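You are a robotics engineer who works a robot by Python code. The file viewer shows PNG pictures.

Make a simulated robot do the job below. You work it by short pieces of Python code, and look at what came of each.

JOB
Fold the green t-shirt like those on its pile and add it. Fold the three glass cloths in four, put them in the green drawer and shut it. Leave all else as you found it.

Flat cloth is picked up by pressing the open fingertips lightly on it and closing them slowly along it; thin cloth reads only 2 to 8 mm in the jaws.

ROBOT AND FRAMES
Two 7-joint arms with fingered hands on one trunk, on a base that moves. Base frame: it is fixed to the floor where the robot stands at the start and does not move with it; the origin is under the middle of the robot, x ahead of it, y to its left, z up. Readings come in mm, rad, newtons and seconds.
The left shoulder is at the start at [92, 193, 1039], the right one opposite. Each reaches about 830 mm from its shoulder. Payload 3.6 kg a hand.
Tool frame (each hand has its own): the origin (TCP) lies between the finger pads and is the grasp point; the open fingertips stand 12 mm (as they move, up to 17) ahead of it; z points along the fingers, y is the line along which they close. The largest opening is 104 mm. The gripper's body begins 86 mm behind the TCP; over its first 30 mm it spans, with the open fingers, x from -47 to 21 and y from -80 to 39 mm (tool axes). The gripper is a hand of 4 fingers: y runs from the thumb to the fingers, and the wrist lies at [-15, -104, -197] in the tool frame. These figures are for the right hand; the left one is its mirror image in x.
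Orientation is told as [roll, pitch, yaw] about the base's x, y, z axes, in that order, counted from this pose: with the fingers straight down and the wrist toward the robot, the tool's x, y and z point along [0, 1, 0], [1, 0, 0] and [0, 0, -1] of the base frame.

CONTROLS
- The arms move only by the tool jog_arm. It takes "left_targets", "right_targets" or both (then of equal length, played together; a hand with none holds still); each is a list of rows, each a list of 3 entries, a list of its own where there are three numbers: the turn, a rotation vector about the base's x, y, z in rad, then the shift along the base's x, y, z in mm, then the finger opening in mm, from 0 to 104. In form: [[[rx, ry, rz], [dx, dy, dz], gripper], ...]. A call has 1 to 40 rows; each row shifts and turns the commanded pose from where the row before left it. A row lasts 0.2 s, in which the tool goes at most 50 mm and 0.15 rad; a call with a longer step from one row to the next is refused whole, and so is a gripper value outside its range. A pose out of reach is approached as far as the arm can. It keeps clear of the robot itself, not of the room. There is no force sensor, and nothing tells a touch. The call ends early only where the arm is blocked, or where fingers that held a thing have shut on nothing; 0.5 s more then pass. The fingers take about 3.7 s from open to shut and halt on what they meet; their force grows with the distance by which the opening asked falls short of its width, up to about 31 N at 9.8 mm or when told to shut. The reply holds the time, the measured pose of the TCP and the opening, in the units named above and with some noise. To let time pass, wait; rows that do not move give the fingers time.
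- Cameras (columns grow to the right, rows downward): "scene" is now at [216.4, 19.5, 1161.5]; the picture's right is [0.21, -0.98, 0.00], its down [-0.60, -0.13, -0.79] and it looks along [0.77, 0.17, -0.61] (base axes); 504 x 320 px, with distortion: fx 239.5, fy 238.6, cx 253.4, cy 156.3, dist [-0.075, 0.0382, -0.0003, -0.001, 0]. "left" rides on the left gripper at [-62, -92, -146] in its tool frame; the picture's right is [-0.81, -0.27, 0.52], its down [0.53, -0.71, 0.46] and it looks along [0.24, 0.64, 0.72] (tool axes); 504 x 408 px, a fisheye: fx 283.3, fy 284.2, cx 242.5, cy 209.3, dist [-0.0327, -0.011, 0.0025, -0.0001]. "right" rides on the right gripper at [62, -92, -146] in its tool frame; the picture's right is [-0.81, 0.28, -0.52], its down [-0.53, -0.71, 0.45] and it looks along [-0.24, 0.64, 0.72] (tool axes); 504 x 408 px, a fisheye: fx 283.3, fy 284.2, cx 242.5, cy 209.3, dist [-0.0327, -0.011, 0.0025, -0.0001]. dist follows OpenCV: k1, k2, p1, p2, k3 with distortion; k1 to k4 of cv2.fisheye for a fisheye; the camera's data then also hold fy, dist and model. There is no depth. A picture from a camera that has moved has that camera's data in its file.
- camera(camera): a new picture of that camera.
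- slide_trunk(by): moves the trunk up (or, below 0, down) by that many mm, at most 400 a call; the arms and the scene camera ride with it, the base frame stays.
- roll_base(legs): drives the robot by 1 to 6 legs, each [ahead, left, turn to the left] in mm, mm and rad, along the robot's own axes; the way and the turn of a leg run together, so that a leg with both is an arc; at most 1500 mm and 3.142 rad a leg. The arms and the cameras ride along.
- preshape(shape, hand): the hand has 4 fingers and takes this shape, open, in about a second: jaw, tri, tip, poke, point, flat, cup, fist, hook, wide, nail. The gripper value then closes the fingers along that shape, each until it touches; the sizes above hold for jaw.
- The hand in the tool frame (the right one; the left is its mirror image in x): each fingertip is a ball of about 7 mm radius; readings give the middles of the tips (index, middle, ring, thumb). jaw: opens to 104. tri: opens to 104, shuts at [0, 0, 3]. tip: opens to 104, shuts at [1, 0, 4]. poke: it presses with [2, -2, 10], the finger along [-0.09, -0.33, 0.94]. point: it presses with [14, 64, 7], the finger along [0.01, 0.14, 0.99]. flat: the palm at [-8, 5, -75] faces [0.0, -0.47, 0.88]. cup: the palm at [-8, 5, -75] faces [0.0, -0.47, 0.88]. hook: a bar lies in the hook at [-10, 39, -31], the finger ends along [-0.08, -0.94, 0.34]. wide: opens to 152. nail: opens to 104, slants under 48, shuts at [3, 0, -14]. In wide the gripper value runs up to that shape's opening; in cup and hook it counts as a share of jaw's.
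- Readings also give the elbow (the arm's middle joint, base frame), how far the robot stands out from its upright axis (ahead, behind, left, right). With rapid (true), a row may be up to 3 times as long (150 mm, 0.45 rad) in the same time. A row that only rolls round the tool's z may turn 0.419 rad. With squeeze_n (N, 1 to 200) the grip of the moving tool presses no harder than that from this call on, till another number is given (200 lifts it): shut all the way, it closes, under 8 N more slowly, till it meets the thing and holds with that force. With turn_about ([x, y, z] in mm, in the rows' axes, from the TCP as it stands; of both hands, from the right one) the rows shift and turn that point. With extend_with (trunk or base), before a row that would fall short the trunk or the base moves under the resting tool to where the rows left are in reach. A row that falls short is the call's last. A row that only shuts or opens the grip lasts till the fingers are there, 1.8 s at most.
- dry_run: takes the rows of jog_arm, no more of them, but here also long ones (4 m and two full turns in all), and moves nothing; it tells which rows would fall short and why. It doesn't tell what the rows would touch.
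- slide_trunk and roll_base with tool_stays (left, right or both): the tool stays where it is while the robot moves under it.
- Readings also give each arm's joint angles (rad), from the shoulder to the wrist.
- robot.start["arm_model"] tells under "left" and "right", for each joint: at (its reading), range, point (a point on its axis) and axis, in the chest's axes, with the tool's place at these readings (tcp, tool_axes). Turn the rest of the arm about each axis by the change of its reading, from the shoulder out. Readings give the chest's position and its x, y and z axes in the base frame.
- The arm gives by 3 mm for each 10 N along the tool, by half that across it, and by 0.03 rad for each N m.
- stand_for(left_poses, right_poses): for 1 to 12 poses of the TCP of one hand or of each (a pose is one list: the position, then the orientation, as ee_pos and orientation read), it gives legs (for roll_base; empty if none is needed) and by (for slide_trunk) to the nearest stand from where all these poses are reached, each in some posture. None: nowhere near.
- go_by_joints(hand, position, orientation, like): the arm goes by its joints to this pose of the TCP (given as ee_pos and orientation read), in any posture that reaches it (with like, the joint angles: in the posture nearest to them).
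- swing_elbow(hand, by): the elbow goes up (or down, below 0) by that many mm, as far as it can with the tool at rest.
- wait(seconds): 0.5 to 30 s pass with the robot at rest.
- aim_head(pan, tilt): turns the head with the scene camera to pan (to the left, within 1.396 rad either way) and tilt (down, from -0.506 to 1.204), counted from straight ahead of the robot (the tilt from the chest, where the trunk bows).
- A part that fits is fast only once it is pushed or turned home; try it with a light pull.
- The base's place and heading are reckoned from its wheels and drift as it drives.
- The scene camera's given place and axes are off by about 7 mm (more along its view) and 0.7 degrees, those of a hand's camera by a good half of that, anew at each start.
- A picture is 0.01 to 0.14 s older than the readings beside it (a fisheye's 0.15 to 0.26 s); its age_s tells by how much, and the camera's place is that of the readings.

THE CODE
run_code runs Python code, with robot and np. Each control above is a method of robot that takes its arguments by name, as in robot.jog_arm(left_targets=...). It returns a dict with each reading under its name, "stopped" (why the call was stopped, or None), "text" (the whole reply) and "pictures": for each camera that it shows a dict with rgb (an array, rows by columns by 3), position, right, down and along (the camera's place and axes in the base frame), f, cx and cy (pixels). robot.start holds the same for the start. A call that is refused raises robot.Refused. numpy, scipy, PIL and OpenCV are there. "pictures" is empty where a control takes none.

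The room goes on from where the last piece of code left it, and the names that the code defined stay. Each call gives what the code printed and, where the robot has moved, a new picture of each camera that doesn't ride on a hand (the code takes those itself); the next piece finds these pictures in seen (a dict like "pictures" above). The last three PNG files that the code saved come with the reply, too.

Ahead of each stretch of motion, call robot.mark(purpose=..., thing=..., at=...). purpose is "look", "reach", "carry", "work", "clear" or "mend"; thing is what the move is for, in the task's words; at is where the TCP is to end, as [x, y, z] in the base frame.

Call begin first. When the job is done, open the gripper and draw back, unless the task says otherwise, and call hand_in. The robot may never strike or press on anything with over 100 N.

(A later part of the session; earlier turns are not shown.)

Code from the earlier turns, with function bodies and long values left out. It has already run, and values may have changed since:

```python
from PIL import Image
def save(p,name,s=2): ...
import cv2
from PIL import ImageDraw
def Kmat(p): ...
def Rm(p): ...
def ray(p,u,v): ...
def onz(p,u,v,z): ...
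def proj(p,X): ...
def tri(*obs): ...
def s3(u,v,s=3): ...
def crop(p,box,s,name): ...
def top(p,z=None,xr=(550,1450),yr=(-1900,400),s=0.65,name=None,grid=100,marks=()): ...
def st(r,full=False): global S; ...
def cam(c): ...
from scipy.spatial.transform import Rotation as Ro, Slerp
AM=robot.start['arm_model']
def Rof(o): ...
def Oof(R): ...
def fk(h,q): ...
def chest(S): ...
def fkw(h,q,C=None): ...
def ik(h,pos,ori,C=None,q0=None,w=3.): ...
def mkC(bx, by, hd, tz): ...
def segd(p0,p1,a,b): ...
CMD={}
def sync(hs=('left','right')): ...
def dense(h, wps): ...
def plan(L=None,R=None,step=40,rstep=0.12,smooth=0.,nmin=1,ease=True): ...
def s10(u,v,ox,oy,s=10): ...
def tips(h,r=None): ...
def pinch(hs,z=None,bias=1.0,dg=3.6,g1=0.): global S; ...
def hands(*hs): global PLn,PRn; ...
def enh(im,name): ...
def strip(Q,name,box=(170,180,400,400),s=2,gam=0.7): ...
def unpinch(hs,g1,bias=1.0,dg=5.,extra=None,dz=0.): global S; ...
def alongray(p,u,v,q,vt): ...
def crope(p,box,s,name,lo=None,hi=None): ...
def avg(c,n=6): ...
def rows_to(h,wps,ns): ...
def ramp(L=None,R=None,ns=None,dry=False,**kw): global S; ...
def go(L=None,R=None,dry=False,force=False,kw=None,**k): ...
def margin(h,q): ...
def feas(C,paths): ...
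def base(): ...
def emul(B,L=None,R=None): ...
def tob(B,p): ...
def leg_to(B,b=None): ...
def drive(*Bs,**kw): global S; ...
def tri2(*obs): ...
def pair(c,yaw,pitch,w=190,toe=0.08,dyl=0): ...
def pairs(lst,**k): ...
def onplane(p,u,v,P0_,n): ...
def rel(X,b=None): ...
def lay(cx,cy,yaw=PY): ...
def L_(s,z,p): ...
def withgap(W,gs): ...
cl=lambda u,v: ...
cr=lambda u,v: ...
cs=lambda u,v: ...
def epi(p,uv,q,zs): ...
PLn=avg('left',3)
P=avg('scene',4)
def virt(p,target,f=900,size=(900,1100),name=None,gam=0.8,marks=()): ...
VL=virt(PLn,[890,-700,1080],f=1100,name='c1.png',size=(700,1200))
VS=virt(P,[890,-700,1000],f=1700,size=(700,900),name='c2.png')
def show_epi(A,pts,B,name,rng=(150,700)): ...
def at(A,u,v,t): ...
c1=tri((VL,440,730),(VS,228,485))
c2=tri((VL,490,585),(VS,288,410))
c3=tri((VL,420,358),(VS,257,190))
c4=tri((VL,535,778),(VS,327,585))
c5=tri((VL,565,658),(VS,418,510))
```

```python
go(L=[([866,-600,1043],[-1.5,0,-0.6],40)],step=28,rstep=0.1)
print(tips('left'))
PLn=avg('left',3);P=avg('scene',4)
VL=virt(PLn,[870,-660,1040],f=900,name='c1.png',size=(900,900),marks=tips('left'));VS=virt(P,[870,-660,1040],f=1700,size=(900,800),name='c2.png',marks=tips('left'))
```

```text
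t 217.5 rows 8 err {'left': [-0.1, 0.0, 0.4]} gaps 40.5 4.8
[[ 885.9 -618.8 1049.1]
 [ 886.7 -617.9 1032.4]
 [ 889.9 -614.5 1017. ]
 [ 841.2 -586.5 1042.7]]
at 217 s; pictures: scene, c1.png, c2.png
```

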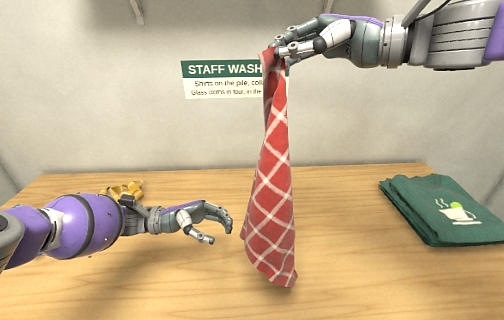

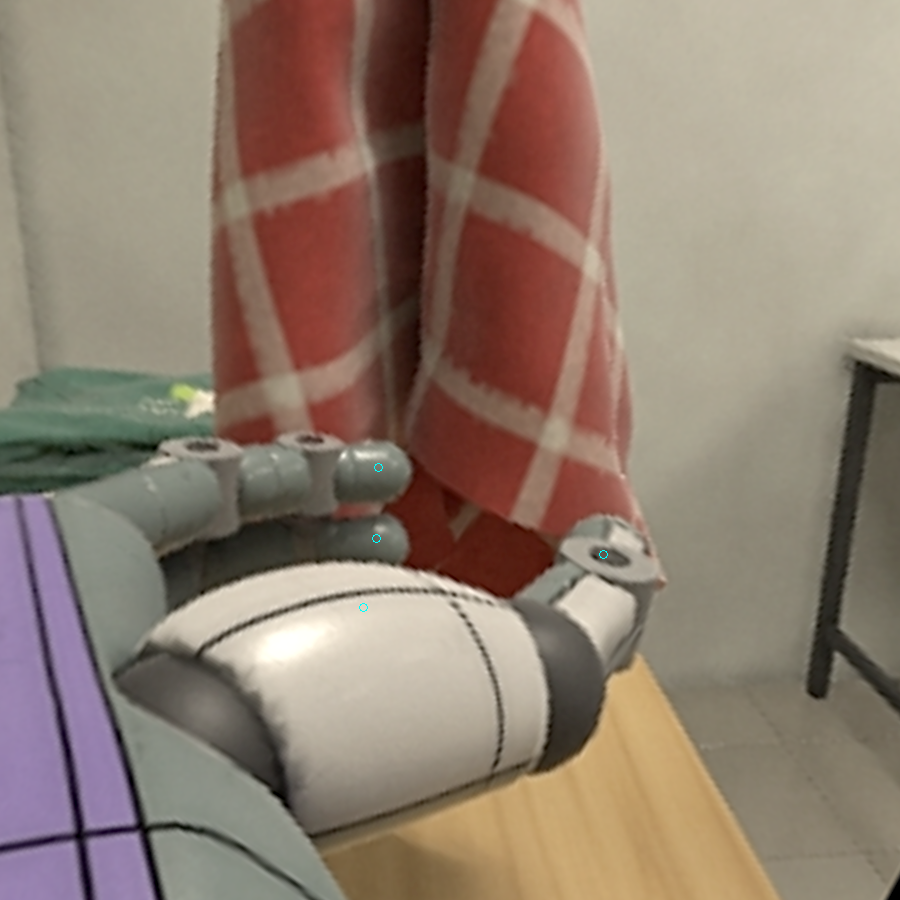

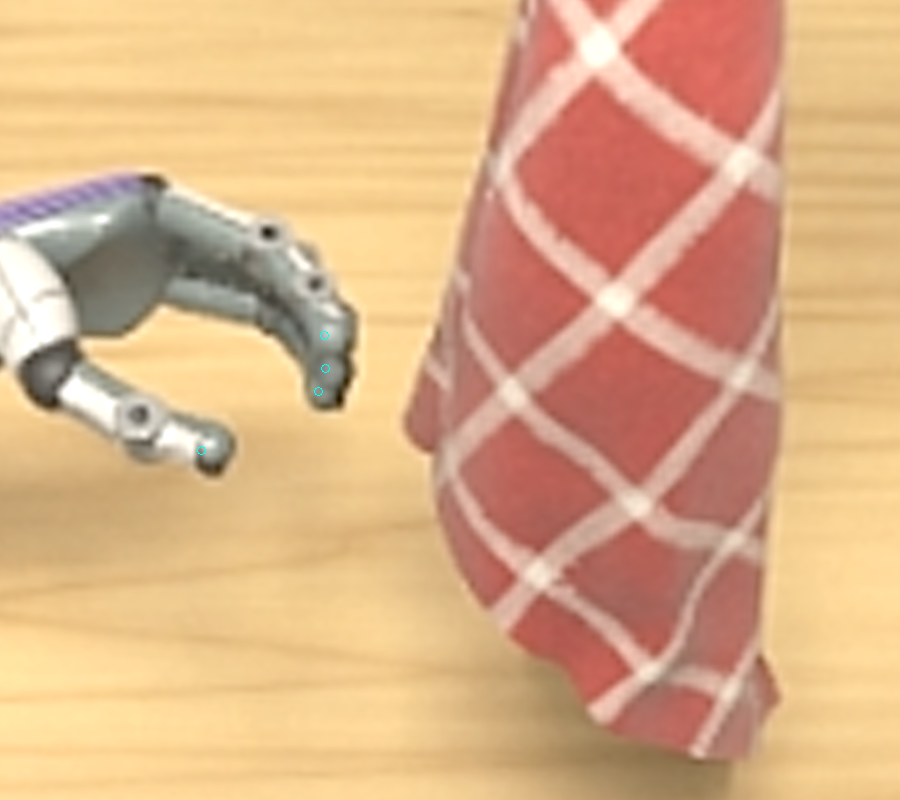

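```python
for t,X in((335,[873,-652.2,1032.6]),(345,[876.7,-661.2,1030.4]),(355,[880.4,-670.2,1028.3]),(345,[874,-667,1054.1]),(335,[870.3,-657.8,1055.6]),(0,[843.9,-661.5,1043.3])): print(t,proj(VL,X).round())
print(tri((VL,555,435),(VS,452,468)),tri((VL,595,270),(VS,513,392)),tri((VL,460,178),(VS,497,168)))
print(VL['position'])
show_epi(VL,[(403,445),(430,365),(300,390),(235,200),(390,330),(375,160)],VS,'c2.png',rng=(180,340))
```

```text
335 [[439. 486.]]
345 [[425. 482.]]
355 [[413. 478.]]
345 [[435. 393.]]
335 [[449. 396.]]
0 [[547. 437.]]
(array([ 841.2, -663.1, 1042.9]), [0.5, 0.5]) (array([ 831.6, -680.2, 1086.6]), [1.9, 1.9]) (array([ 874.7, -672. , 1118. ]), [11.1, 11.1])
[ 870.7 -430.1 1113.7]
at 217 s; pictures: c2.png
```

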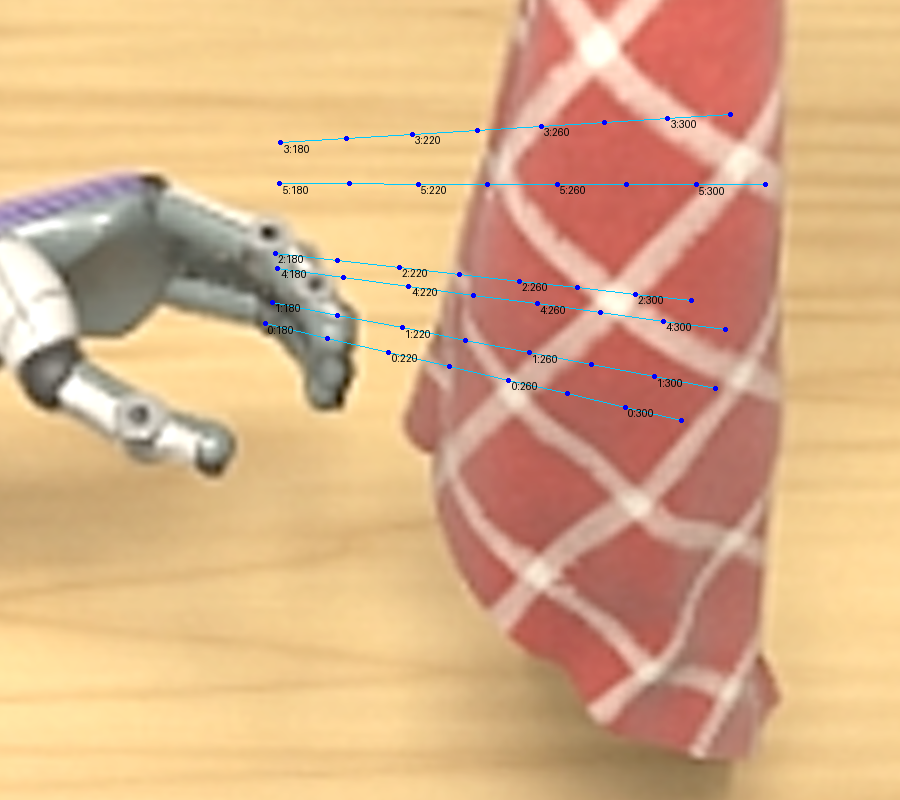

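```python
go(L=[([873,-640,1043],),([871,-668,1043],)],step=18)
print(tips('left'))
PLn=avg('left',3);P=avg('scene',4)
VL=virt(PLn,[870,-660,1040],f=900,name='c1.png',size=(900,900),marks=tips('left'));VS=virt(P,[870,-660,1040],f=1700,size=(900,800),name='c2.png',marks=tips('left'))
```

```text
t 219.0 rows 5 err {'left': [-0.1, -0.1, 0.8]} gaps 40.5 4.5
[[ 891.  -686.8 1049.4]
 [ 891.7 -685.9 1032.7]
 [ 894.9 -682.4 1017.4]
 [ 846.1 -654.7 1043.2]]
at 221 s; pictures: scene, c1.png, c2.png
```

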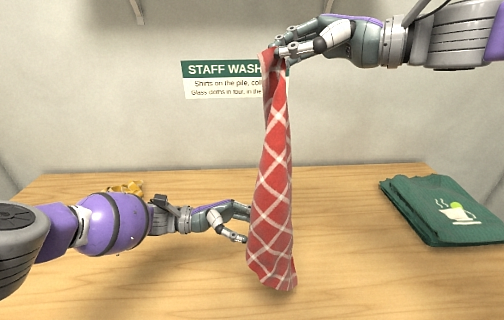

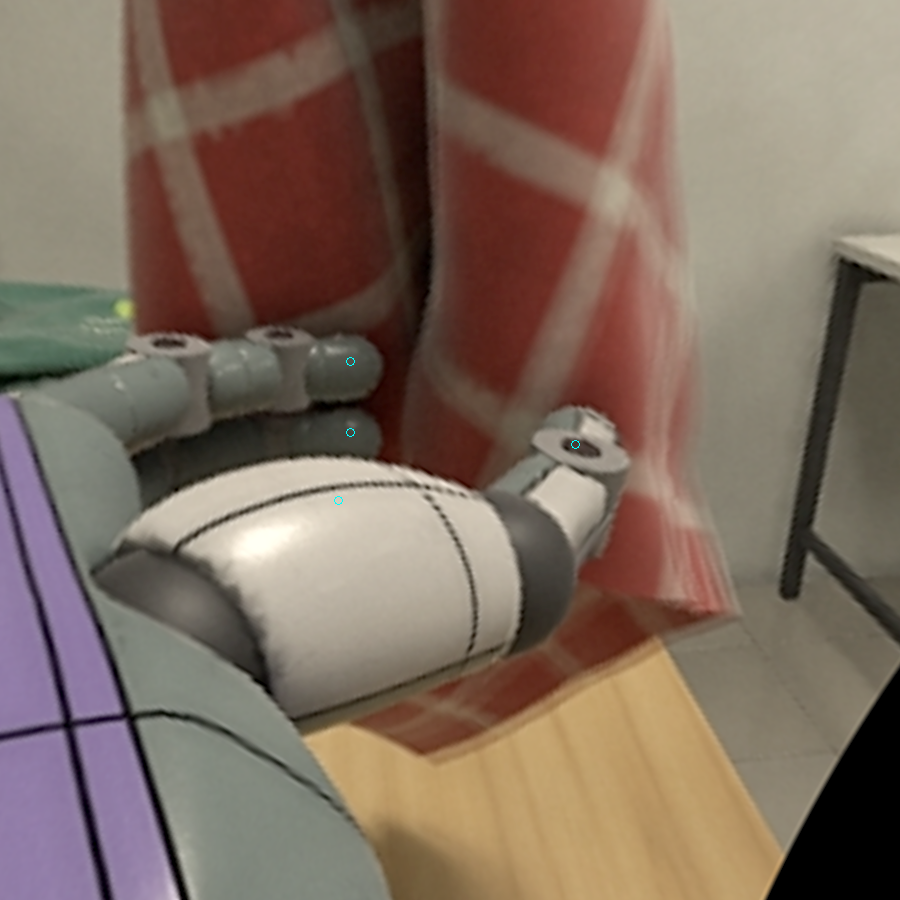

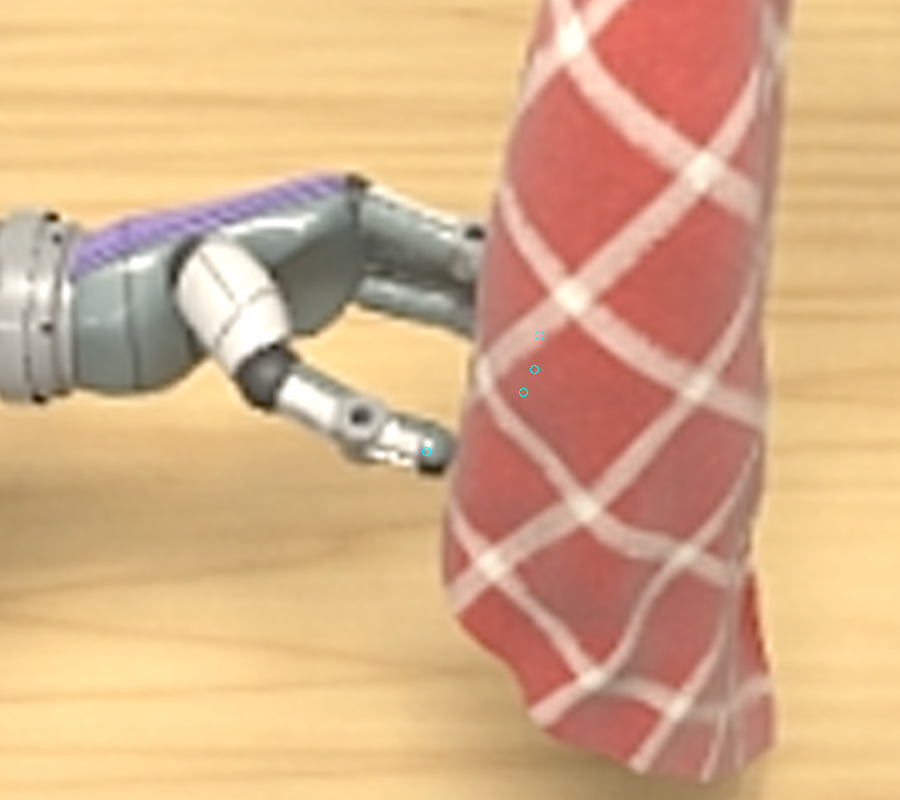

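```python
PLn=avg('left',2);P=avg('scene',2)
VL=virt(PLn,[870,-670,1050],f=900,name='c1.png',size=(900,900),marks=tips('left'),gam=0.6);VS=virt(P,[870,-660,1040],f=1700,size=(900,800))
print(robot.camera(camera='left')['text'][-200:])
```

```text
taken
at 221 s; pictures: c1.png
```

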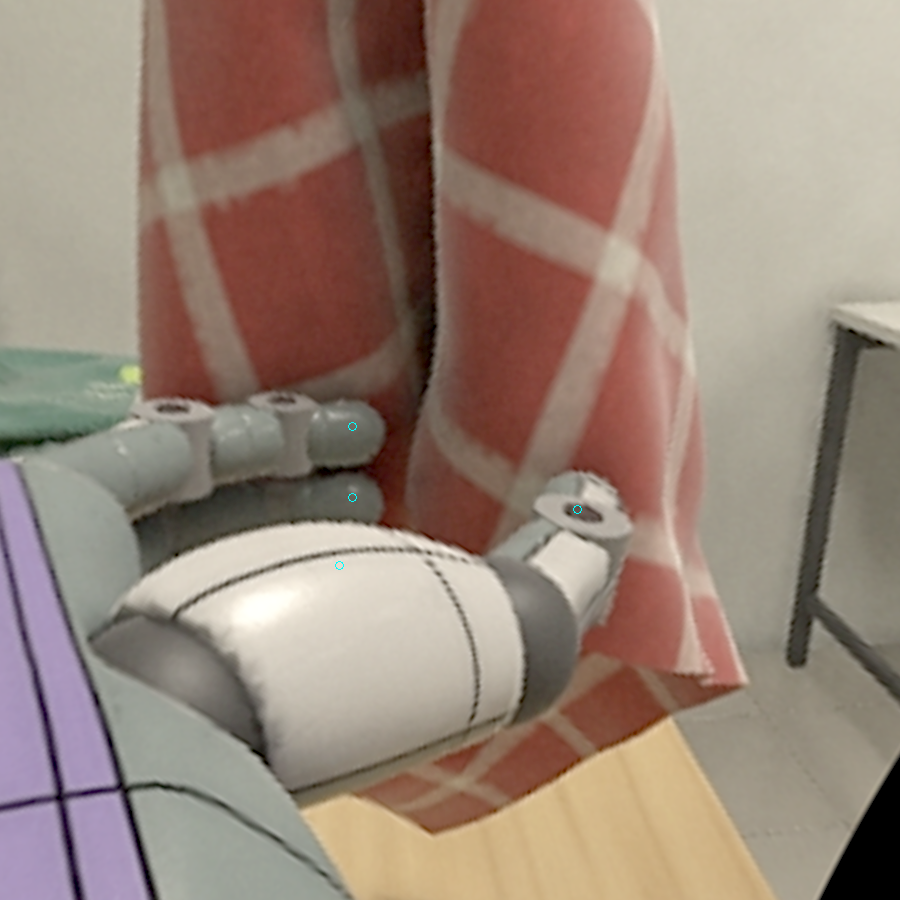

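```python
robot.mark(purpose='mend',thing='red glass cloth, second corner',at=[860,-560,1040])
Lw=[([868,-600,1043],),([860,-540,1035],[-1.4,0,-0.25])]
Rw=[(None,[1.1,-0.2,0.3]),([888,-712,1398],[0.6,-0.25,0.3])]
go(L=Lw,R=Rw,dry=True)
go(L=Lw,R=Rw,step=30,rstep=0.13,smooth=1)
```

```text
rows 7 right hand would fall short: row 5, 6 (row 5: joint 3, 7 at its end (1 is at the shoulder); short by 1.0 mm and 0.105 rad; another posture of the arm reaches the last pose; with extend_with the robot looks for a place from which the rows are in reach)
left fingertips at the last pose, as now bent (base frame): [[885.0, -551.0, 1041.0], [886.0, -549.0, 1024.0], [888.0, -542.0, 1009.0], [832.0, -536.0, 1035.0]]
right fingertips at the last pose, as now bent (base frame): [[895.0, -702.0, 1401.0], [901.0, -715.0, 1392.0], [902.0, -731.0, 1383.0], [885.0, -711.0, 1397.0]]
DRY: right hand would fall short: row 6, 7 (row 6: joint 3, 7 at its end (1 is at the shoulder); short by 1.0 mm and 0.105 rad; another posture of the arm reaches the last pose; with extend_with the robot looks for a place from which the rows are in reach)
left fingertips at the last pose, as now bent (base frame): [[885.0, -551.0, 1041.0], [886.0, -549.0, 1024.0], [888.0, -542.0, 1009.0], [832.0, -536.0, 1035.0]]
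right fingertips at the last pose, as now bent (base frame): [[895.0, -702.0, 1401.0], [901.0, -715.0, 1392.0], [902.0, -731.0, 1383.0], [885.0, -712.0, 1397.0]]
Traceback (most recent call last):
  File "code84", line 6, in <module>
    go(L=Lw,R=Rw,step=30,rstep=0.13,smooth=1)
    ~~^^^^^^^^^^^^^^^^^^^^^^^^^^^^^^^^^^^^^^^
  File "code43", line 22, in go
    print('DRY:',d);raise RuntimeError('not in reach')
                    ^^^^^^^^^^^^^^^^^^^^^^^^^^^^^^^^^^
RuntimeError: not in reach
at 221 s; pictures: scene
```

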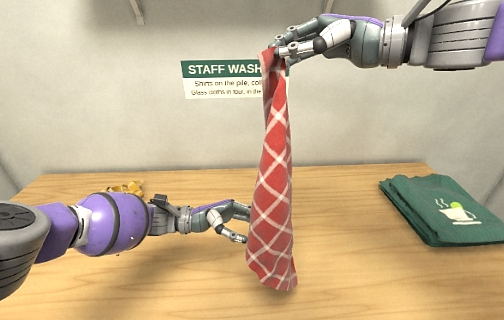

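```python
def views(t,fl=1000,fs=1400,size=(800,1000)):
    global PLn,P,VL,VS
    PLn=cam('left');P=avg('scene',2)
    VL=virt(PLn,t,f=fl,size=size,name='a.png',marks=tips('left'),gam=0.7);VS=virt(P,t,f=fs,size=size,name='b.png',marks=tips('left'))
    Image.fromarray(np.hstack([np.array(Image.open('a.png')),np.array(Image.open('b.png'))])).save('c1.png')
    import os;os.remove('a.png');os.remove('b.png')
views([885,-705,1070])
```

```text
at 221 s; pictures: c1.png
```

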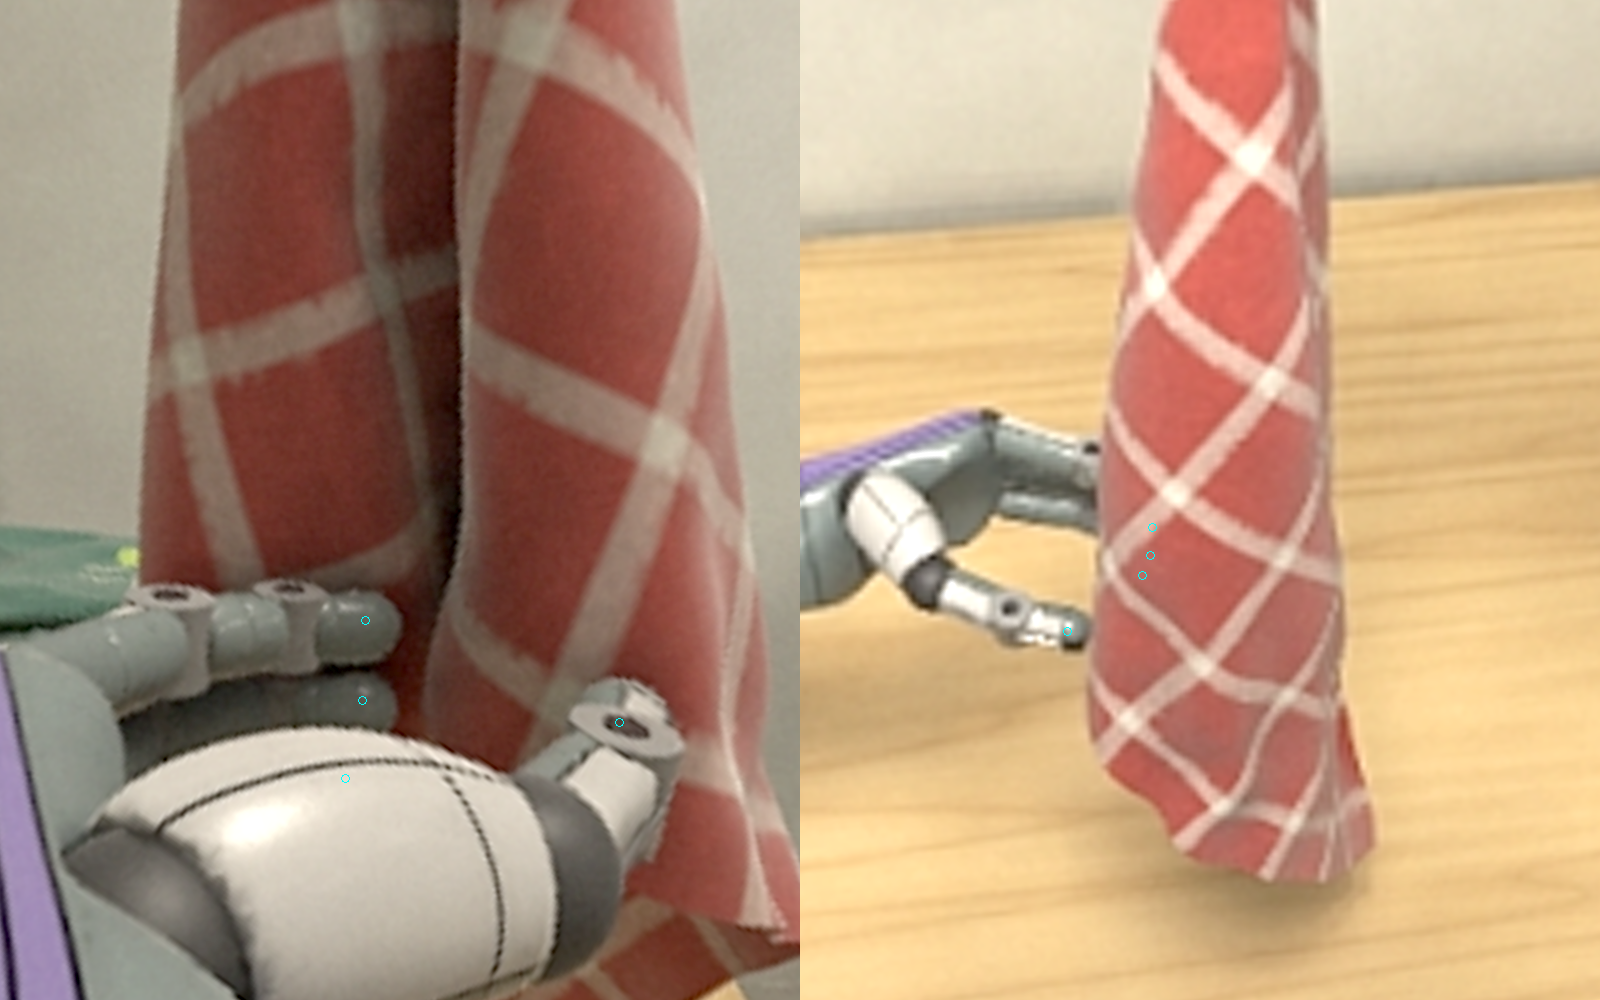

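```python
go(L=Lw,step=30,rstep=0.13,smooth=1)
S=robot.swing_elbow(hand='right',by=-260);st(S);sync()
go(R=[([888,-712,1398],[0.6,-0.25,0.3])],dry=True)
```

```text
t 222.4 rows 7 err {'left': [-0.7, 0.3, 0.2]} gaps 40.5 4.5
t 223.8 stopped None
left [859.6, -540.0, 1035.0] [-1.4, 0.0, -0.257] gap 40.5 q [1.557, 0.866, -2.142, 1.351, 0.539, 0.887, 2.187] elb [599.0, -261.0, 1244.0]
right [888.9, -710.7, 1399.5] [1.25, -0.197, 0.293] gap 4.5 q [2.519, 0.958, -2.192, 1.799, 0.183, 0.387, 2.985] elb [614.0, -1111.0, 1428.0]
base [407.9, -695.0, 0.085] out [540.0, 260.0, 490.0, 510.0] chest [403.1, -694.0, 1305.0] [0.9806, 0.0858, -0.1764] trunk [-524.0, 12.0]
rows 7 right hand would fall short: row 5, 6 (row 5: joint 3, 7 at its end (1 is at the shoulder); short by 1.0 mm and 0.105 rad; another posture of the arm reaches the last pose; with extend_with the robot looks for a place from which the rows are in reach)
right fingertips at the last pose, as now bent (base frame): [[895.0, -702.0, 1401.0], [901.0, -714.0, 1392.0], [902.0, -731.0, 1384.0], [885.0, -711.0, 1398.0]]
at 224 s; pictures: scene
```

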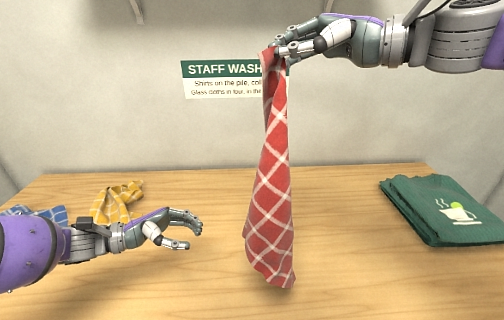

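```python
rng=np.random.default_rng(0)
def sols(h,pos,ori,n=30,C=None):
    rg=np.array(AM[h]['range']);out=[]
    for i in range(n):
        q0=rg[:,0]+(rg[:,1]-rg[:,0])*(0.15+0.7*rng.random(7))
        q,e=ik(h,np.array(pos,float),ori,C,q0=q0,w=1.)
        if e<2: out.append(q)
    out.sort(key=lambda q:q[6]);return out
for q in sols('right',[888,-712,1398],[0.7,-0.25,0.3],24): print(q.round(2),round(margin('right',q),2),fkw('right',q)[2][3].round())
for o in([0.8,-0.25,0.3],[0.6,-0.25,0.7],[0.6,0,0.6],[0.7,-0.5,0.6],[0.5,-0.6,1.0]):
    print(o,robot.dry_run(right_targets=plan(R=[([888,-712,1398],o)])['right'][0])['text'][:110])
```

```text
[-0.55  2.24  1.15  1.82 -1.06  0.6  -2.33] 0.32 [  611. -1098.  1454.]
[ 1.43  0.36 -0.22  1.82 -2.    1.72 -2.28] 0.29 [ 736. -964. 1238.]
[ 1.51  0.57 -0.44  1.82 -1.83  1.49 -2.21] 0.51 [  720. -1018.  1264.]
[ 2.08  0.93 -1.32  1.82 -1.42  0.91 -2.17] 0.7 [  655. -1099.  1378.]
[ 1.61  0.7  -0.63  1.82 -1.72  1.34 -2.17] 0.67 [  706. -1049.  1290.]
[ 1.98  0.91 -1.18  1.82 -1.47  0.98 -2.16] 0.7 [  664. -1094.  1361.]
[ 1.73  0.8  -0.83  1.82 -1.62  1.19 -2.16] 0.7 [  690. -1072.  1317.]
[ 1.41  0.04  0.07  1.82  0.83 -2.01  0.66] 0.0 [ 743. -872. 1225.]
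[-0.41  2.29  0.95  1.82  2.26 -0.51  0.69] 0.27 [  597. -1089.  1479.]
[ 1.41  0.11  0.    1.82  0.91 -1.95  0.71] 0.06 [ 743. -893. 1225.]
[-0.6   2.23  1.22  1.82  2.03 -0.63  0.84] 0.34 [  616. -1100.  1445.]
[ 1.43  0.34 -0.2   1.82  1.12 -1.74  0.85] 0.27 [ 737. -958. 1236.]
[ 1.45  0.42 -0.27  1.82  1.18 -1.66  0.88] 0.34 [ 733. -978. 1243.]
[ 1.45  0.42 -0.27  1.82  1.19 -1.66  0.88] 0.35 [ 733. -978. 1243.]
[ 2.04  0.92 -1.26  1.82  1.7  -0.95  0.98] 0.69 [  659. -1097.  1370.]
[ 1.76  0.82 -0.87  1.82  1.54 -1.16  0.99] 0.69 [  686. -1076.  1323.]
[-0.11  2.57  0.45  1.82  0.18  0.36  2.97] 0.0 [  555. -1034.  1551.]
[-0.12  2.56  0.46  1.82  0.15  0.36  3.  ] 0.0 [  556. -1036.  1550.]
[-0.12  2.56  0.46  1.82  0.15  0.36  3.  ] 0.0 [  556. -1036.  1550.]
[0.8, -0.25, 0.3] every row is in reach
right fingertips at the last pose, as now bent (base frame): [[895.0, -702.0, 1402.0], [
[0.6, -0.25, 0.7] every row is in reach
right fingertips at the last pose, as now bent (base frame): [[891.0, -700.0, 1401.0], [
[0.6, 0, 0.6] every row is in reach
right fingertips at the last pose, as now bent (base frame): [[892.0, -700.0, 1399.0], [
[0.7, -0.5, 0.6] every row is in reach
right fingertips at the last pose, as now bent (base frame): [[891.0, -701.0, 1404.0], [
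[0.5, -0.6, 1.0] every row is in reach
right fingertips at the last pose, as now bent (base frame): [[886.0, -701.0, 1404.0], [
at 224 s; pictures: scene
```

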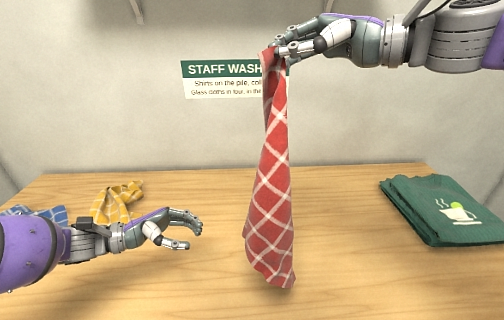

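```python
S=robot.go_by_joints(hand='right',position=[888,-712,1398],orientation=[0.65,-0.25,0.3],like=[1.85,0.86,-1.0,1.82,1.58,-1.08,0.99]);st(S);sync()
S=robot.wait(seconds=1.0)
views([885,-705,1090],fl=800,fs=1100)
```

```text
Traceback (most recent call last):
  File "code88", line 2, in <module>
    S=robot.go_by_joints(hand='right',position=[888,-712,1398],orientation=[0.65,-0.25,0.3],like=[1.85,0.86,-1.0,1.82,1.58,-1.08,0.99]);st(S);sync()
Refused: it found no way there; nothing moved
at 224 s; pictures: scene
```

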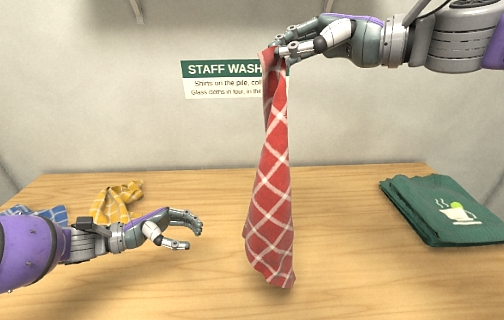

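```python
q0=np.array(S['right_joint angles'])
def jpath(h,q0,q1,n=11):
    out=[]
    for t in np.linspace(0,1,n):
        p,R,_=fkw(h,q0+(q1-q0)*t);out.append(np.r_[p.round(),Oof(R).round(2)])
    return np.array(out)
np.set_printoptions(suppress=True,linewidth=200)
q1,e=ik('right',np.array([888,-712,1398.]),[0.65,-0.25,0.3],q0=[1.85,0.86,-1.0,1.82,1.58,-1.08,0.99]);print(q1,e);print(jpath('right',q0,q1))
q1,e=ik('right',np.array([888,-712,1398.]),[0.65,-0.25,0.3],q0=[2.6,0.86,-2.2,1.82,2.0,-0.4,1.0]);print(q1,e);print(jpath('right',q0,q1))
```

```text
[ 1.87732833  0.84789199 -1.01453827  1.81815088  1.56784354 -1.12276318  0.99197189] 0.00024976798182322485
[[ 889.   -711.   1400.      1.25   -0.2     0.29]
 [ 907.   -699.   1432.      1.29   -0.33    0.2 ]
 [ 924.   -693.   1456.      1.32   -0.43    0.09]
 [ 940.   -692.   1472.      1.32   -0.48   -0.01]
 [ 953.   -694.   1479.      1.3    -0.5    -0.1 ]
 [ 961.   -697.   1477.      1.23   -0.49   -0.14]
 [ 963.   -699.   1468.      1.14   -0.46   -0.14]
 [ 957.   -701.   1452.      1.02   -0.42   -0.09]
 [ 943.   -703.   1434.      0.89   -0.37   -0.  ]
 [ 919.   -706.   1415.      0.76   -0.31    0.13]
 [ 888.   -712.   1398.      0.65   -0.25    0.3 ]]
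[ 2.66575845  0.86277012 -2.07193878  1.81804902  2.09383121 -0.59141707  0.80768187] 0.002710622375216745
[[ 889.   -711.   1400.      1.25   -0.2     0.29]
 [ 903.   -709.   1426.      1.27   -0.3     0.22]
 [ 918.   -711.   1445.      1.28   -0.38    0.13]
 [ 932.   -714.   1457.      1.26   -0.43    0.05]
 [ 944.   -719.   1461.      1.22   -0.45   -0.02]
 [ 952.   -722.   1459.      1.15   -0.46   -0.05]
 [ 954.   -725.   1451.      1.06   -0.44   -0.05]
 [ 949.   -725.   1438.      0.95   -0.41   -0.01]
 [ 936.   -722.   1424.      0.84   -0.37    0.06]
 [ 916.   -718.   1410.      0.74   -0.31    0.17]
 [ 888.   -712.   1398.      0.65   -0.25    0.3 ]]
at 224 s; pictures: none, as the robot has not moved
```

```python
for pos,ori,like in (([888,-712,1398],[0.65,-0.25,0.3],[1.877,0.848,-1.015,1.818,1.568,-1.123,0.992]),([888,-712,1398],[0.65,-0.25,0.3],[2.1,0.92,-1.35,1.818,1.75,-0.9,0.97]),([900,-730,1380],[0.7,-0.3,0.3],[2.0,0.9,-1.25,1.75,1.7,-0.95,0.98])):
    try:
        S=robot.go_by_joints(hand='right',position=pos,orientation=ori,like=like);st(S);sync();break
    except robot.Refused as e: print('refused',e)
```

```text
refused it found no way there; nothing moved
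refused it found no way there; nothing moved
refused it found no way there; nothing moved
at 224 s; pictures: scene
```

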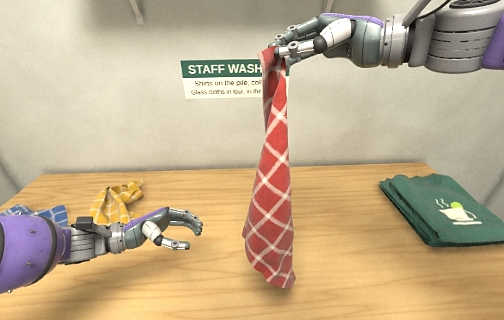

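```python
go(R=[([885,-712,1398],[0.55,-0.15,0.7])],rstep=0.13)
S=robot.wait(seconds=1.0);st(S)
views([885,-705,1090],fl=800,fs=1100)
```

```text
t 226.1 rows 7 err {'right': [0.5, 0.0, 0.5]} gaps 40.5 4.5
t 227.3 stopped None
left [859.8, -539.6, 1035.4] [-1.4, 0.0, -0.257] gap 40.5 q [1.559, 0.867, -2.14, 1.353, 0.539, 0.885, 2.187] elb [599.0, -260.0, 1244.0]
right [885.4, -711.8, 1398.5] [0.553, -0.154, 0.7] gap 4.5 q [2.742, 0.614, -2.365, 1.463, -0.141, 0.866, 2.962] elb [616.0, -1032.0, 1514.0]
base [407.9, -695.0, 0.085] out [540.0, 260.0, 490.0, 430.0] chest [403.1, -693.9, 1305.0] [0.9806, 0.0858, -0.1764] trunk [-524.0, 12.0]
at 227 s; pictures: scene, c1.png
```

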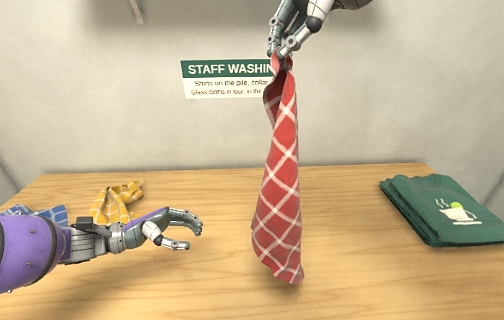

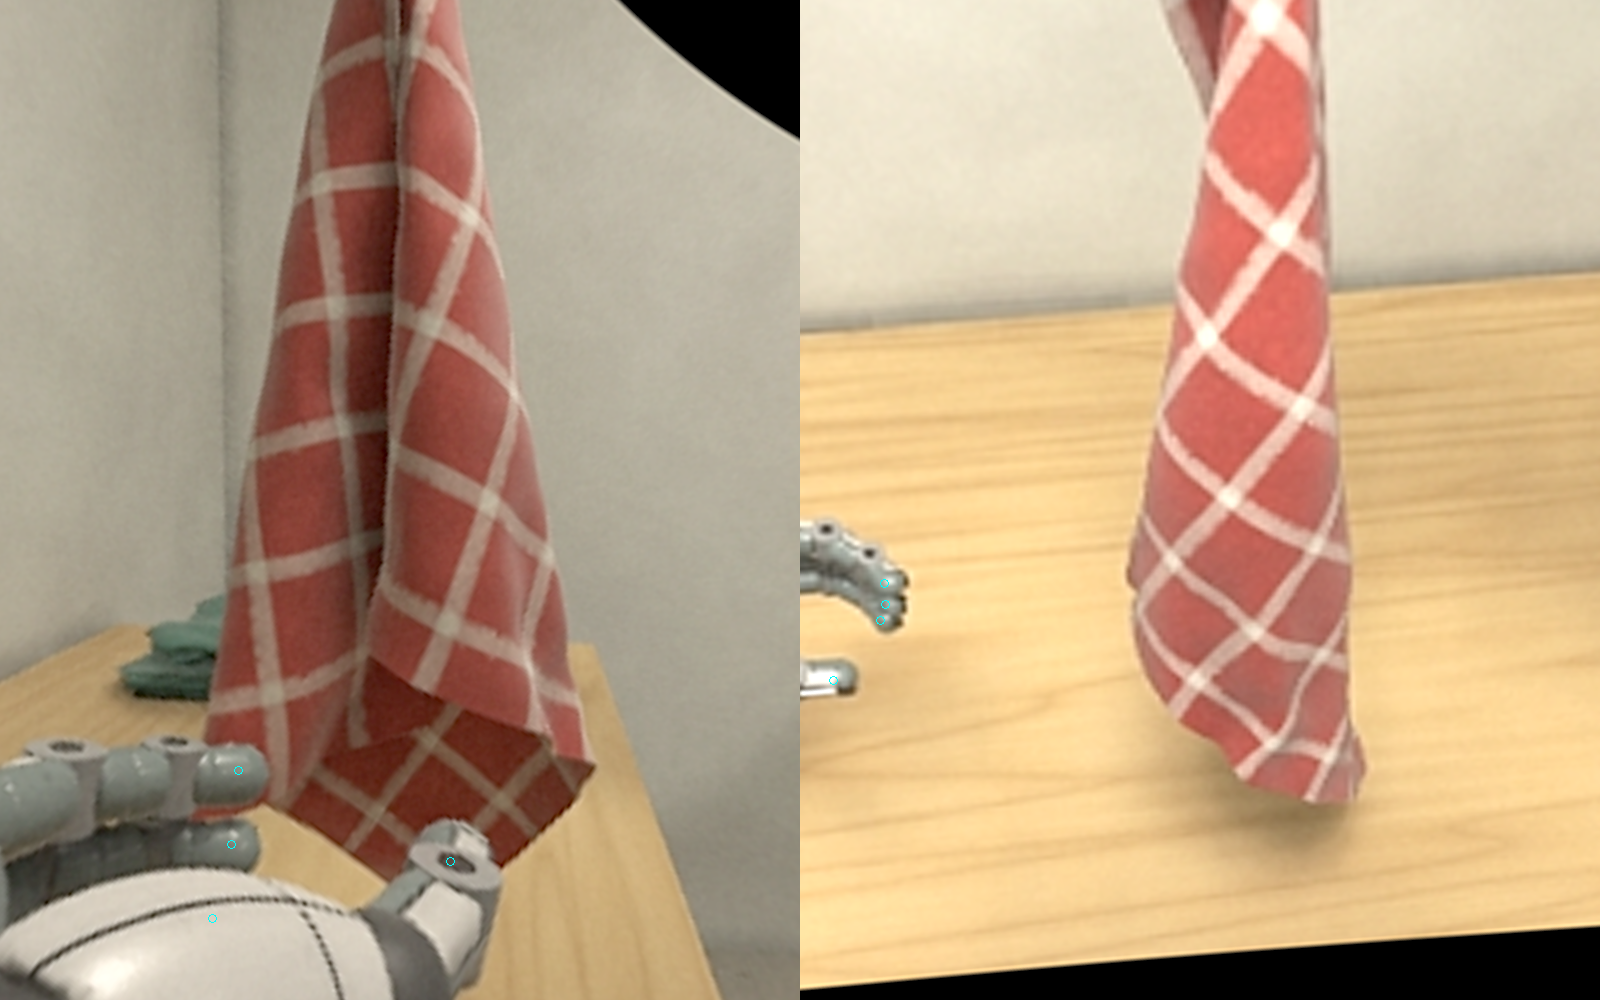

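```python
c1=tri((VL,447,628),(VS,340,612));c2=tri((VL,490,500),(VS,375,560));c4=tri((VL,527,660),(VS,395,678));c5=tri((VL,548,555),(VS,455,632))
print(c1,c2,c4,c5)
d1=np.linalg.norm(c1[0]-VL['position'])
for dt in(0,8,16): print(dt,at(VL,368,655,d1+dt),at(VL,383,592,d1+dt),at(VL,422,690,d1+dt*0.3))
def Rzy(z,y):
    z=np.array(z,float);z/=np.linalg.norm(z);y=np.array(y,float);y-=z*(y@z);y/=np.linalg.norm(y);return np.stack([np.cross(y,z),y,z],1)
for z,y in(((0.15,-0.35,0.92),(0.2,-0.95,0)),((0.15,-0.55,0.8),(0.2,-0.95,0)),((0.4,-0.4,0.8),(0.2,-0.95,0))):
    Rt=Rzy(z,y);T=np.array([862,-672,1045.])
    W=[(T-Rt[:,2]*70+[0,40,0],Rt,40),(T-Rt[:,2]*50,),(T,)]
    print(Oof(Rt).round(2),Ro.from_matrix(Rt@CMD['left'][1].T).magnitude(),robot.dry_run(left_targets=plan(L=W)['left'][0])['text'][:200])
```

```text
(array([ 858.8, -675.5, 1044.5]), [0.9, 0.9]) (array([ 846.1, -692.4, 1092. ]), [0.0, 0.0]) (array([ 831.4, -700.2, 1027.5]), [0.4, 0.4]) (array([ 825.8, -726.4, 1066. ]), [0.0, 0.0])
0 [ 887.5 -666.1 1035.5] [ 883.6 -673.  1058. ] [ 867.2 -667.4 1023.3]
8 [ 889.7 -673.4 1033.2] [ 885.6 -680.6 1056.4] [ 867.7 -669.6 1022.5]
16 [ 891.8 -680.8 1031. ] [ 887.7 -688.1 1054.8] [ 868.2 -671.8 1021.8]
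[ 3.05  0.38 -1.4 ] 1.889791257820593 left hand would fall short: row 11, 12, 13, 14, 15, 16, 17 (row 11: joint 3, 7 at its end (1 is at the shoulder); short by 5.0 mm and 0.105 rad; another posture of the arm reaches the last pose; with 
[ 3.09  0.62 -1.39] 1.7807549717479605 left hand would fall short: row 11, 12, 13, 14, 15, 16 (row 11: joint 3, 7 at its end (1 is at the shoulder); short by 4.0 mm and 0.105 rad; another posture of the arm reaches the last pose; with exte
[ 2.73  0.47 -1.56] 2.1186595686694494 left hand would fall short: row 12, 13, 14, 15, 16, 17, 18, 19 (row 12: joint 3, 7 at its end (1 is at the shoulder); short by 4.0 mm and 0.105 rad; another posture of the arm reaches the last pose; w
at 227 s; pictures: scene
```

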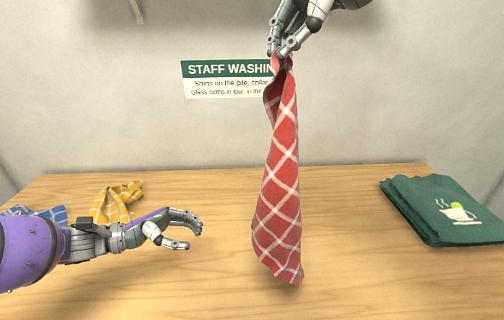

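```python
Rt=Rzy((0.15,-0.55,0.8),(0.25,-0.95,0));T=np.array([868,-672,1046.]);Tp=T-Rt[:,2]*75+[0,25,0]
print(Tp,Oof(Rt))
q0=np.array(S['left_joint angles'])
for q in sols('left',Tp,Oof(Rt),24):
    jp=jpath('left',q0,q);print(q.round(2),round(margin('left',q),2),fkw('left',q)[2][[3,5]].round().tolist(),'minz',jp[:,2].min(),'miny',jp[:,1].min(),'dq',np.abs(q-q0).max().round(2))
```

```text
[ 856.54780153 -605.00860562  984.92160817] [ 3.13378047  0.61909595 -1.31800608]
[ 0.86  0.48 -1.38  0.83  0.17  1.34 -2.43] 0.57 [[582.0, -367.0, 1079.0], [791.0, -416.0, 885.0]] minz 969.0 miny -605.0 dq 4.62
[ 0.77  0.45 -1.14  0.83 -0.05  1.33 -2.34] 0.66 [[568.0, -373.0, 1066.0], [791.0, -416.0, 885.0]] minz 979.0 miny -608.0 dq 4.53
[ 0.75  0.44 -1.09  0.83 -0.09  1.33 -2.32] 0.67 [[566.0, -375.0, 1063.0], [791.0, -416.0, 885.0]] minz 981.0 miny -610.0 dq 4.51
[ 0.62  0.34 -0.64  0.83 -0.52  1.39 -2.15] 0.62 [[546.0, -401.0, 1040.0], [791.0, -416.0, 885.0]] minz 985.0 miny -634.0 dq 4.33
[ 0.61  0.33 -0.63  0.83 -0.53  1.39 -2.14] 0.62 [[546.0, -402.0, 1039.0], [791.0, -416.0, 885.0]] minz 985.0 miny -634.0 dq 4.33
[ 0.53  0.13 -0.08  0.83 -1.08  1.56 -1.98] 0.44 [[538.0, -451.0, 1021.0], [791.0, -416.0, 885.0]] minz 985.0 miny -668.0 dq 4.17
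[ 0.55 -0.01  0.24  0.83 -1.39  1.7  -1.93] 0.31 [[544.0, -483.0, 1021.0], [791.0, -416.0, 885.0]] minz 985.0 miny -682.0 dq 4.12
[ 0.55 -0.01  0.25  0.83 -1.39  1.7  -1.93] 0.31 [[544.0, -483.0, 1021.0], [791.0, -416.0, 885.0]] minz 985.0 miny -682.0 dq 4.12
[ 1.1   0.45 -2.02  0.82 -2.41 -1.44  0.49] 0.46 [[621.0, -369.0, 1115.0], [791.0, -416.0, 885.0]] minz 807.0 miny -605.0 dq 2.95
[ 1.07  0.46 -1.94  0.82 -2.48 -1.42  0.52] 0.38 [[616.0, -367.0, 1111.0], [791.0, -416.0, 885.0]] minz 811.0 miny -605.0 dq 3.02
[ 1.06  0.46 -1.92  0.82 -2.5  -1.42  0.52] 0.36 [[614.0, -367.0, 1109.0], [791.0, -416.0, 885.0]] minz 812.0 miny -605.0 dq 3.04
[ 0.96  0.48 -1.65  0.82 -2.74 -1.37  0.61] 0.13 [[598.0, -364.0, 1094.0], [791.0, -416.0, 885.0]] minz 823.0 miny -605.0 dq 3.27
[ 0.9   0.48 -1.5   0.82 -2.86 -1.35  0.66] 0.0 [[589.0, -365.0, 1086.0], [791.0, -416.0, 885.0]] minz 830.0 miny -605.0 dq 3.4
[ 0.9   0.48 -1.5   0.82 -2.86 -1.35  0.66] 0.0 [[589.0, -365.0, 1086.0], [791.0, -416.0, 885.0]] minz 830.0 miny -605.0 dq 3.4
[ 0.61  0.33 -0.61  0.82  2.58 -1.4   1.01] 0.28 [[545.0, -404.0, 1038.0], [791.0, -416.0, 885.0]] minz 875.0 miny -633.0 dq 2.28
[ 0.55  0.21 -0.27  0.82  2.26 -1.49  1.12] 0.52 [[538.0, -432.0, 1026.0], [791.0, -416.0, 885.0]] minz 905.0 miny -635.0 dq 2.38
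[ 0.71 -0.24  0.98  0.82  1.03 -2.01  1.15] 0.0 [[581.0, -537.0, 1044.0], [791.0, -416.0, 885.0]] minz 985.0 miny -608.0 dq 3.12
[ 0.54  0.04  0.13  0.82  1.87 -1.65  1.2 ] 0.36 [[541.0, -471.0, 1020.0], [791.0, -416.0, 885.0]] minz 950.0 miny -634.0 dq 2.53
[ 0.56 -0.04  0.32  0.82  1.67 -1.73  1.22] 0.27 [[546.0, -490.0, 1022.0], [791.0, -416.0, 885.0]] minz 968.0 miny -627.0 dq 2.62
at 227 s; pictures: none, as the robot has not moved
```

```python
print(d1,VL['position'])
for uv,t in(((258,572),(310,335)),((272,693),(315,340)),((215,690),(330,350)),((355,545),(335,355)),((355,660),(340,360))): print(uv,[at(VL,*uv,x) for x in t])
print(np.linalg.norm(at(VL,258,572,335)-at(VL,272,693,345)))
```

```text
303.64350808143416 [ 804.9 -386.4 1120.1]
(258, 572) [array([ 930.5, -664.5, 1065.1]), array([ 940.6, -686.9, 1060.7])]
(272, 693) [array([ 923.7, -660.4, 1019.8]), array([ 933.1, -682.1, 1011.8])]
(215, 690) [array([ 949.6, -664.7, 1017.4]), array([ 958.3, -681.5, 1011.2])]
(355, 545) [array([ 903.8, -702.7, 1070.9]), array([ 909.7, -721.6, 1068. ])]
(355, 660) [array([ 902.4, -697.4, 1023.4]), array([ 908.1, -715.7, 1017.7])]
50.81200645516766
at 227 s; pictures: none, as the robot has not moved
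```

```python
robot.mark(purpose='reach',thing='red glass cloth, second corner',at=[862,-679,1043])
def byfingers(f,psi,gap,roll=-1.5):
    R=Rof([roll,0,psi]);p=np.array(f,float)-R[:,1]*(gap/2+7)-R[:,2]*3.5
    return (p,[roll,0,psi],gap)
go(L=[byfingers([899,-630,1043],0.05,62),byfingers([899,-660,1043],0.05,62),byfingers([897,-693,1043],0.05,62)],step=20,smooth=1)
print(tips('left'))
views([880,-690,1050],fl=800,fs=1500,size=(800,800))
```

```text
t 229.5 rows 9 err {'left': [0.4, 0.4, 0.8]} gaps 60.0 4.5
[[ 897.4 -693.  1050. ]
 [ 897.5 -692.6 1033.4]
 [ 897.4 -686.8 1017.5]
 [ 820.5 -696.3 1043.6]]
at 230 s; pictures: scene, c1.png
```

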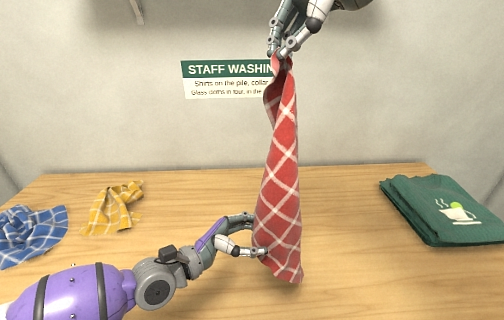

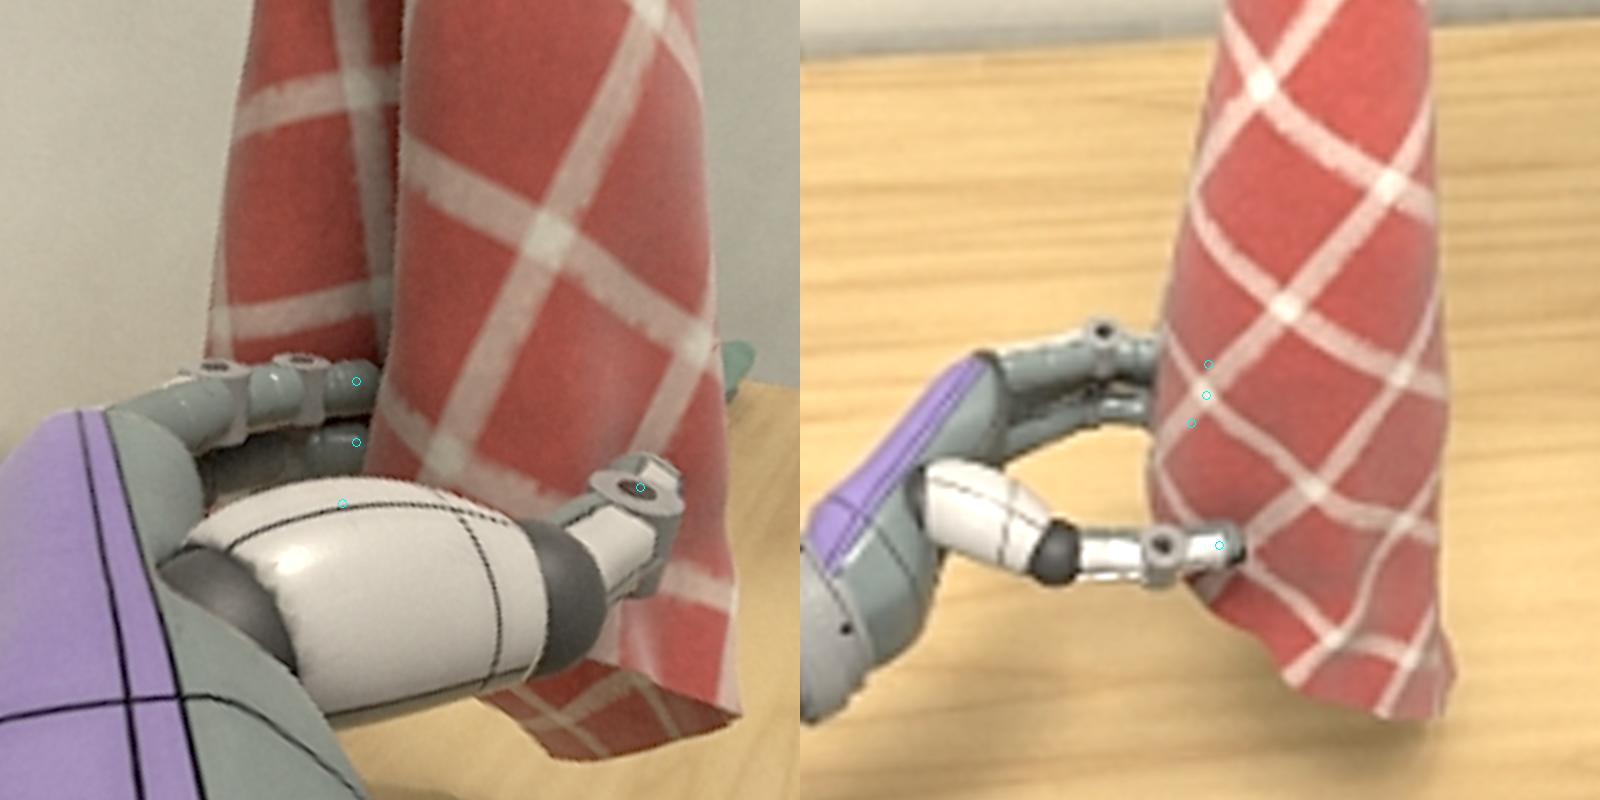

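```python
a=byfingers([876,-692,1043],-0.2,40);b_=byfingers([866,-682,1043],-0.5,4)
ramp(L=[a,(b_[0],b_[1],0),(None,None,0)],ns=[5,8,1])
print(S['left_fingertips'])
views([870,-685,1050],fl=800,fs=1500,size=(800,800))
```

```text
t 233.7 None [('left', 9.2, [859.8, -674.5, 1043.5])]
[[-5.6, 11.8, 3.3], [10.4, 10.6, 3.7], [28.2, 6.4, 1.6], [-1.4, -2.6, 0.8]]
at 234 s; pictures: scene, c1.png
```

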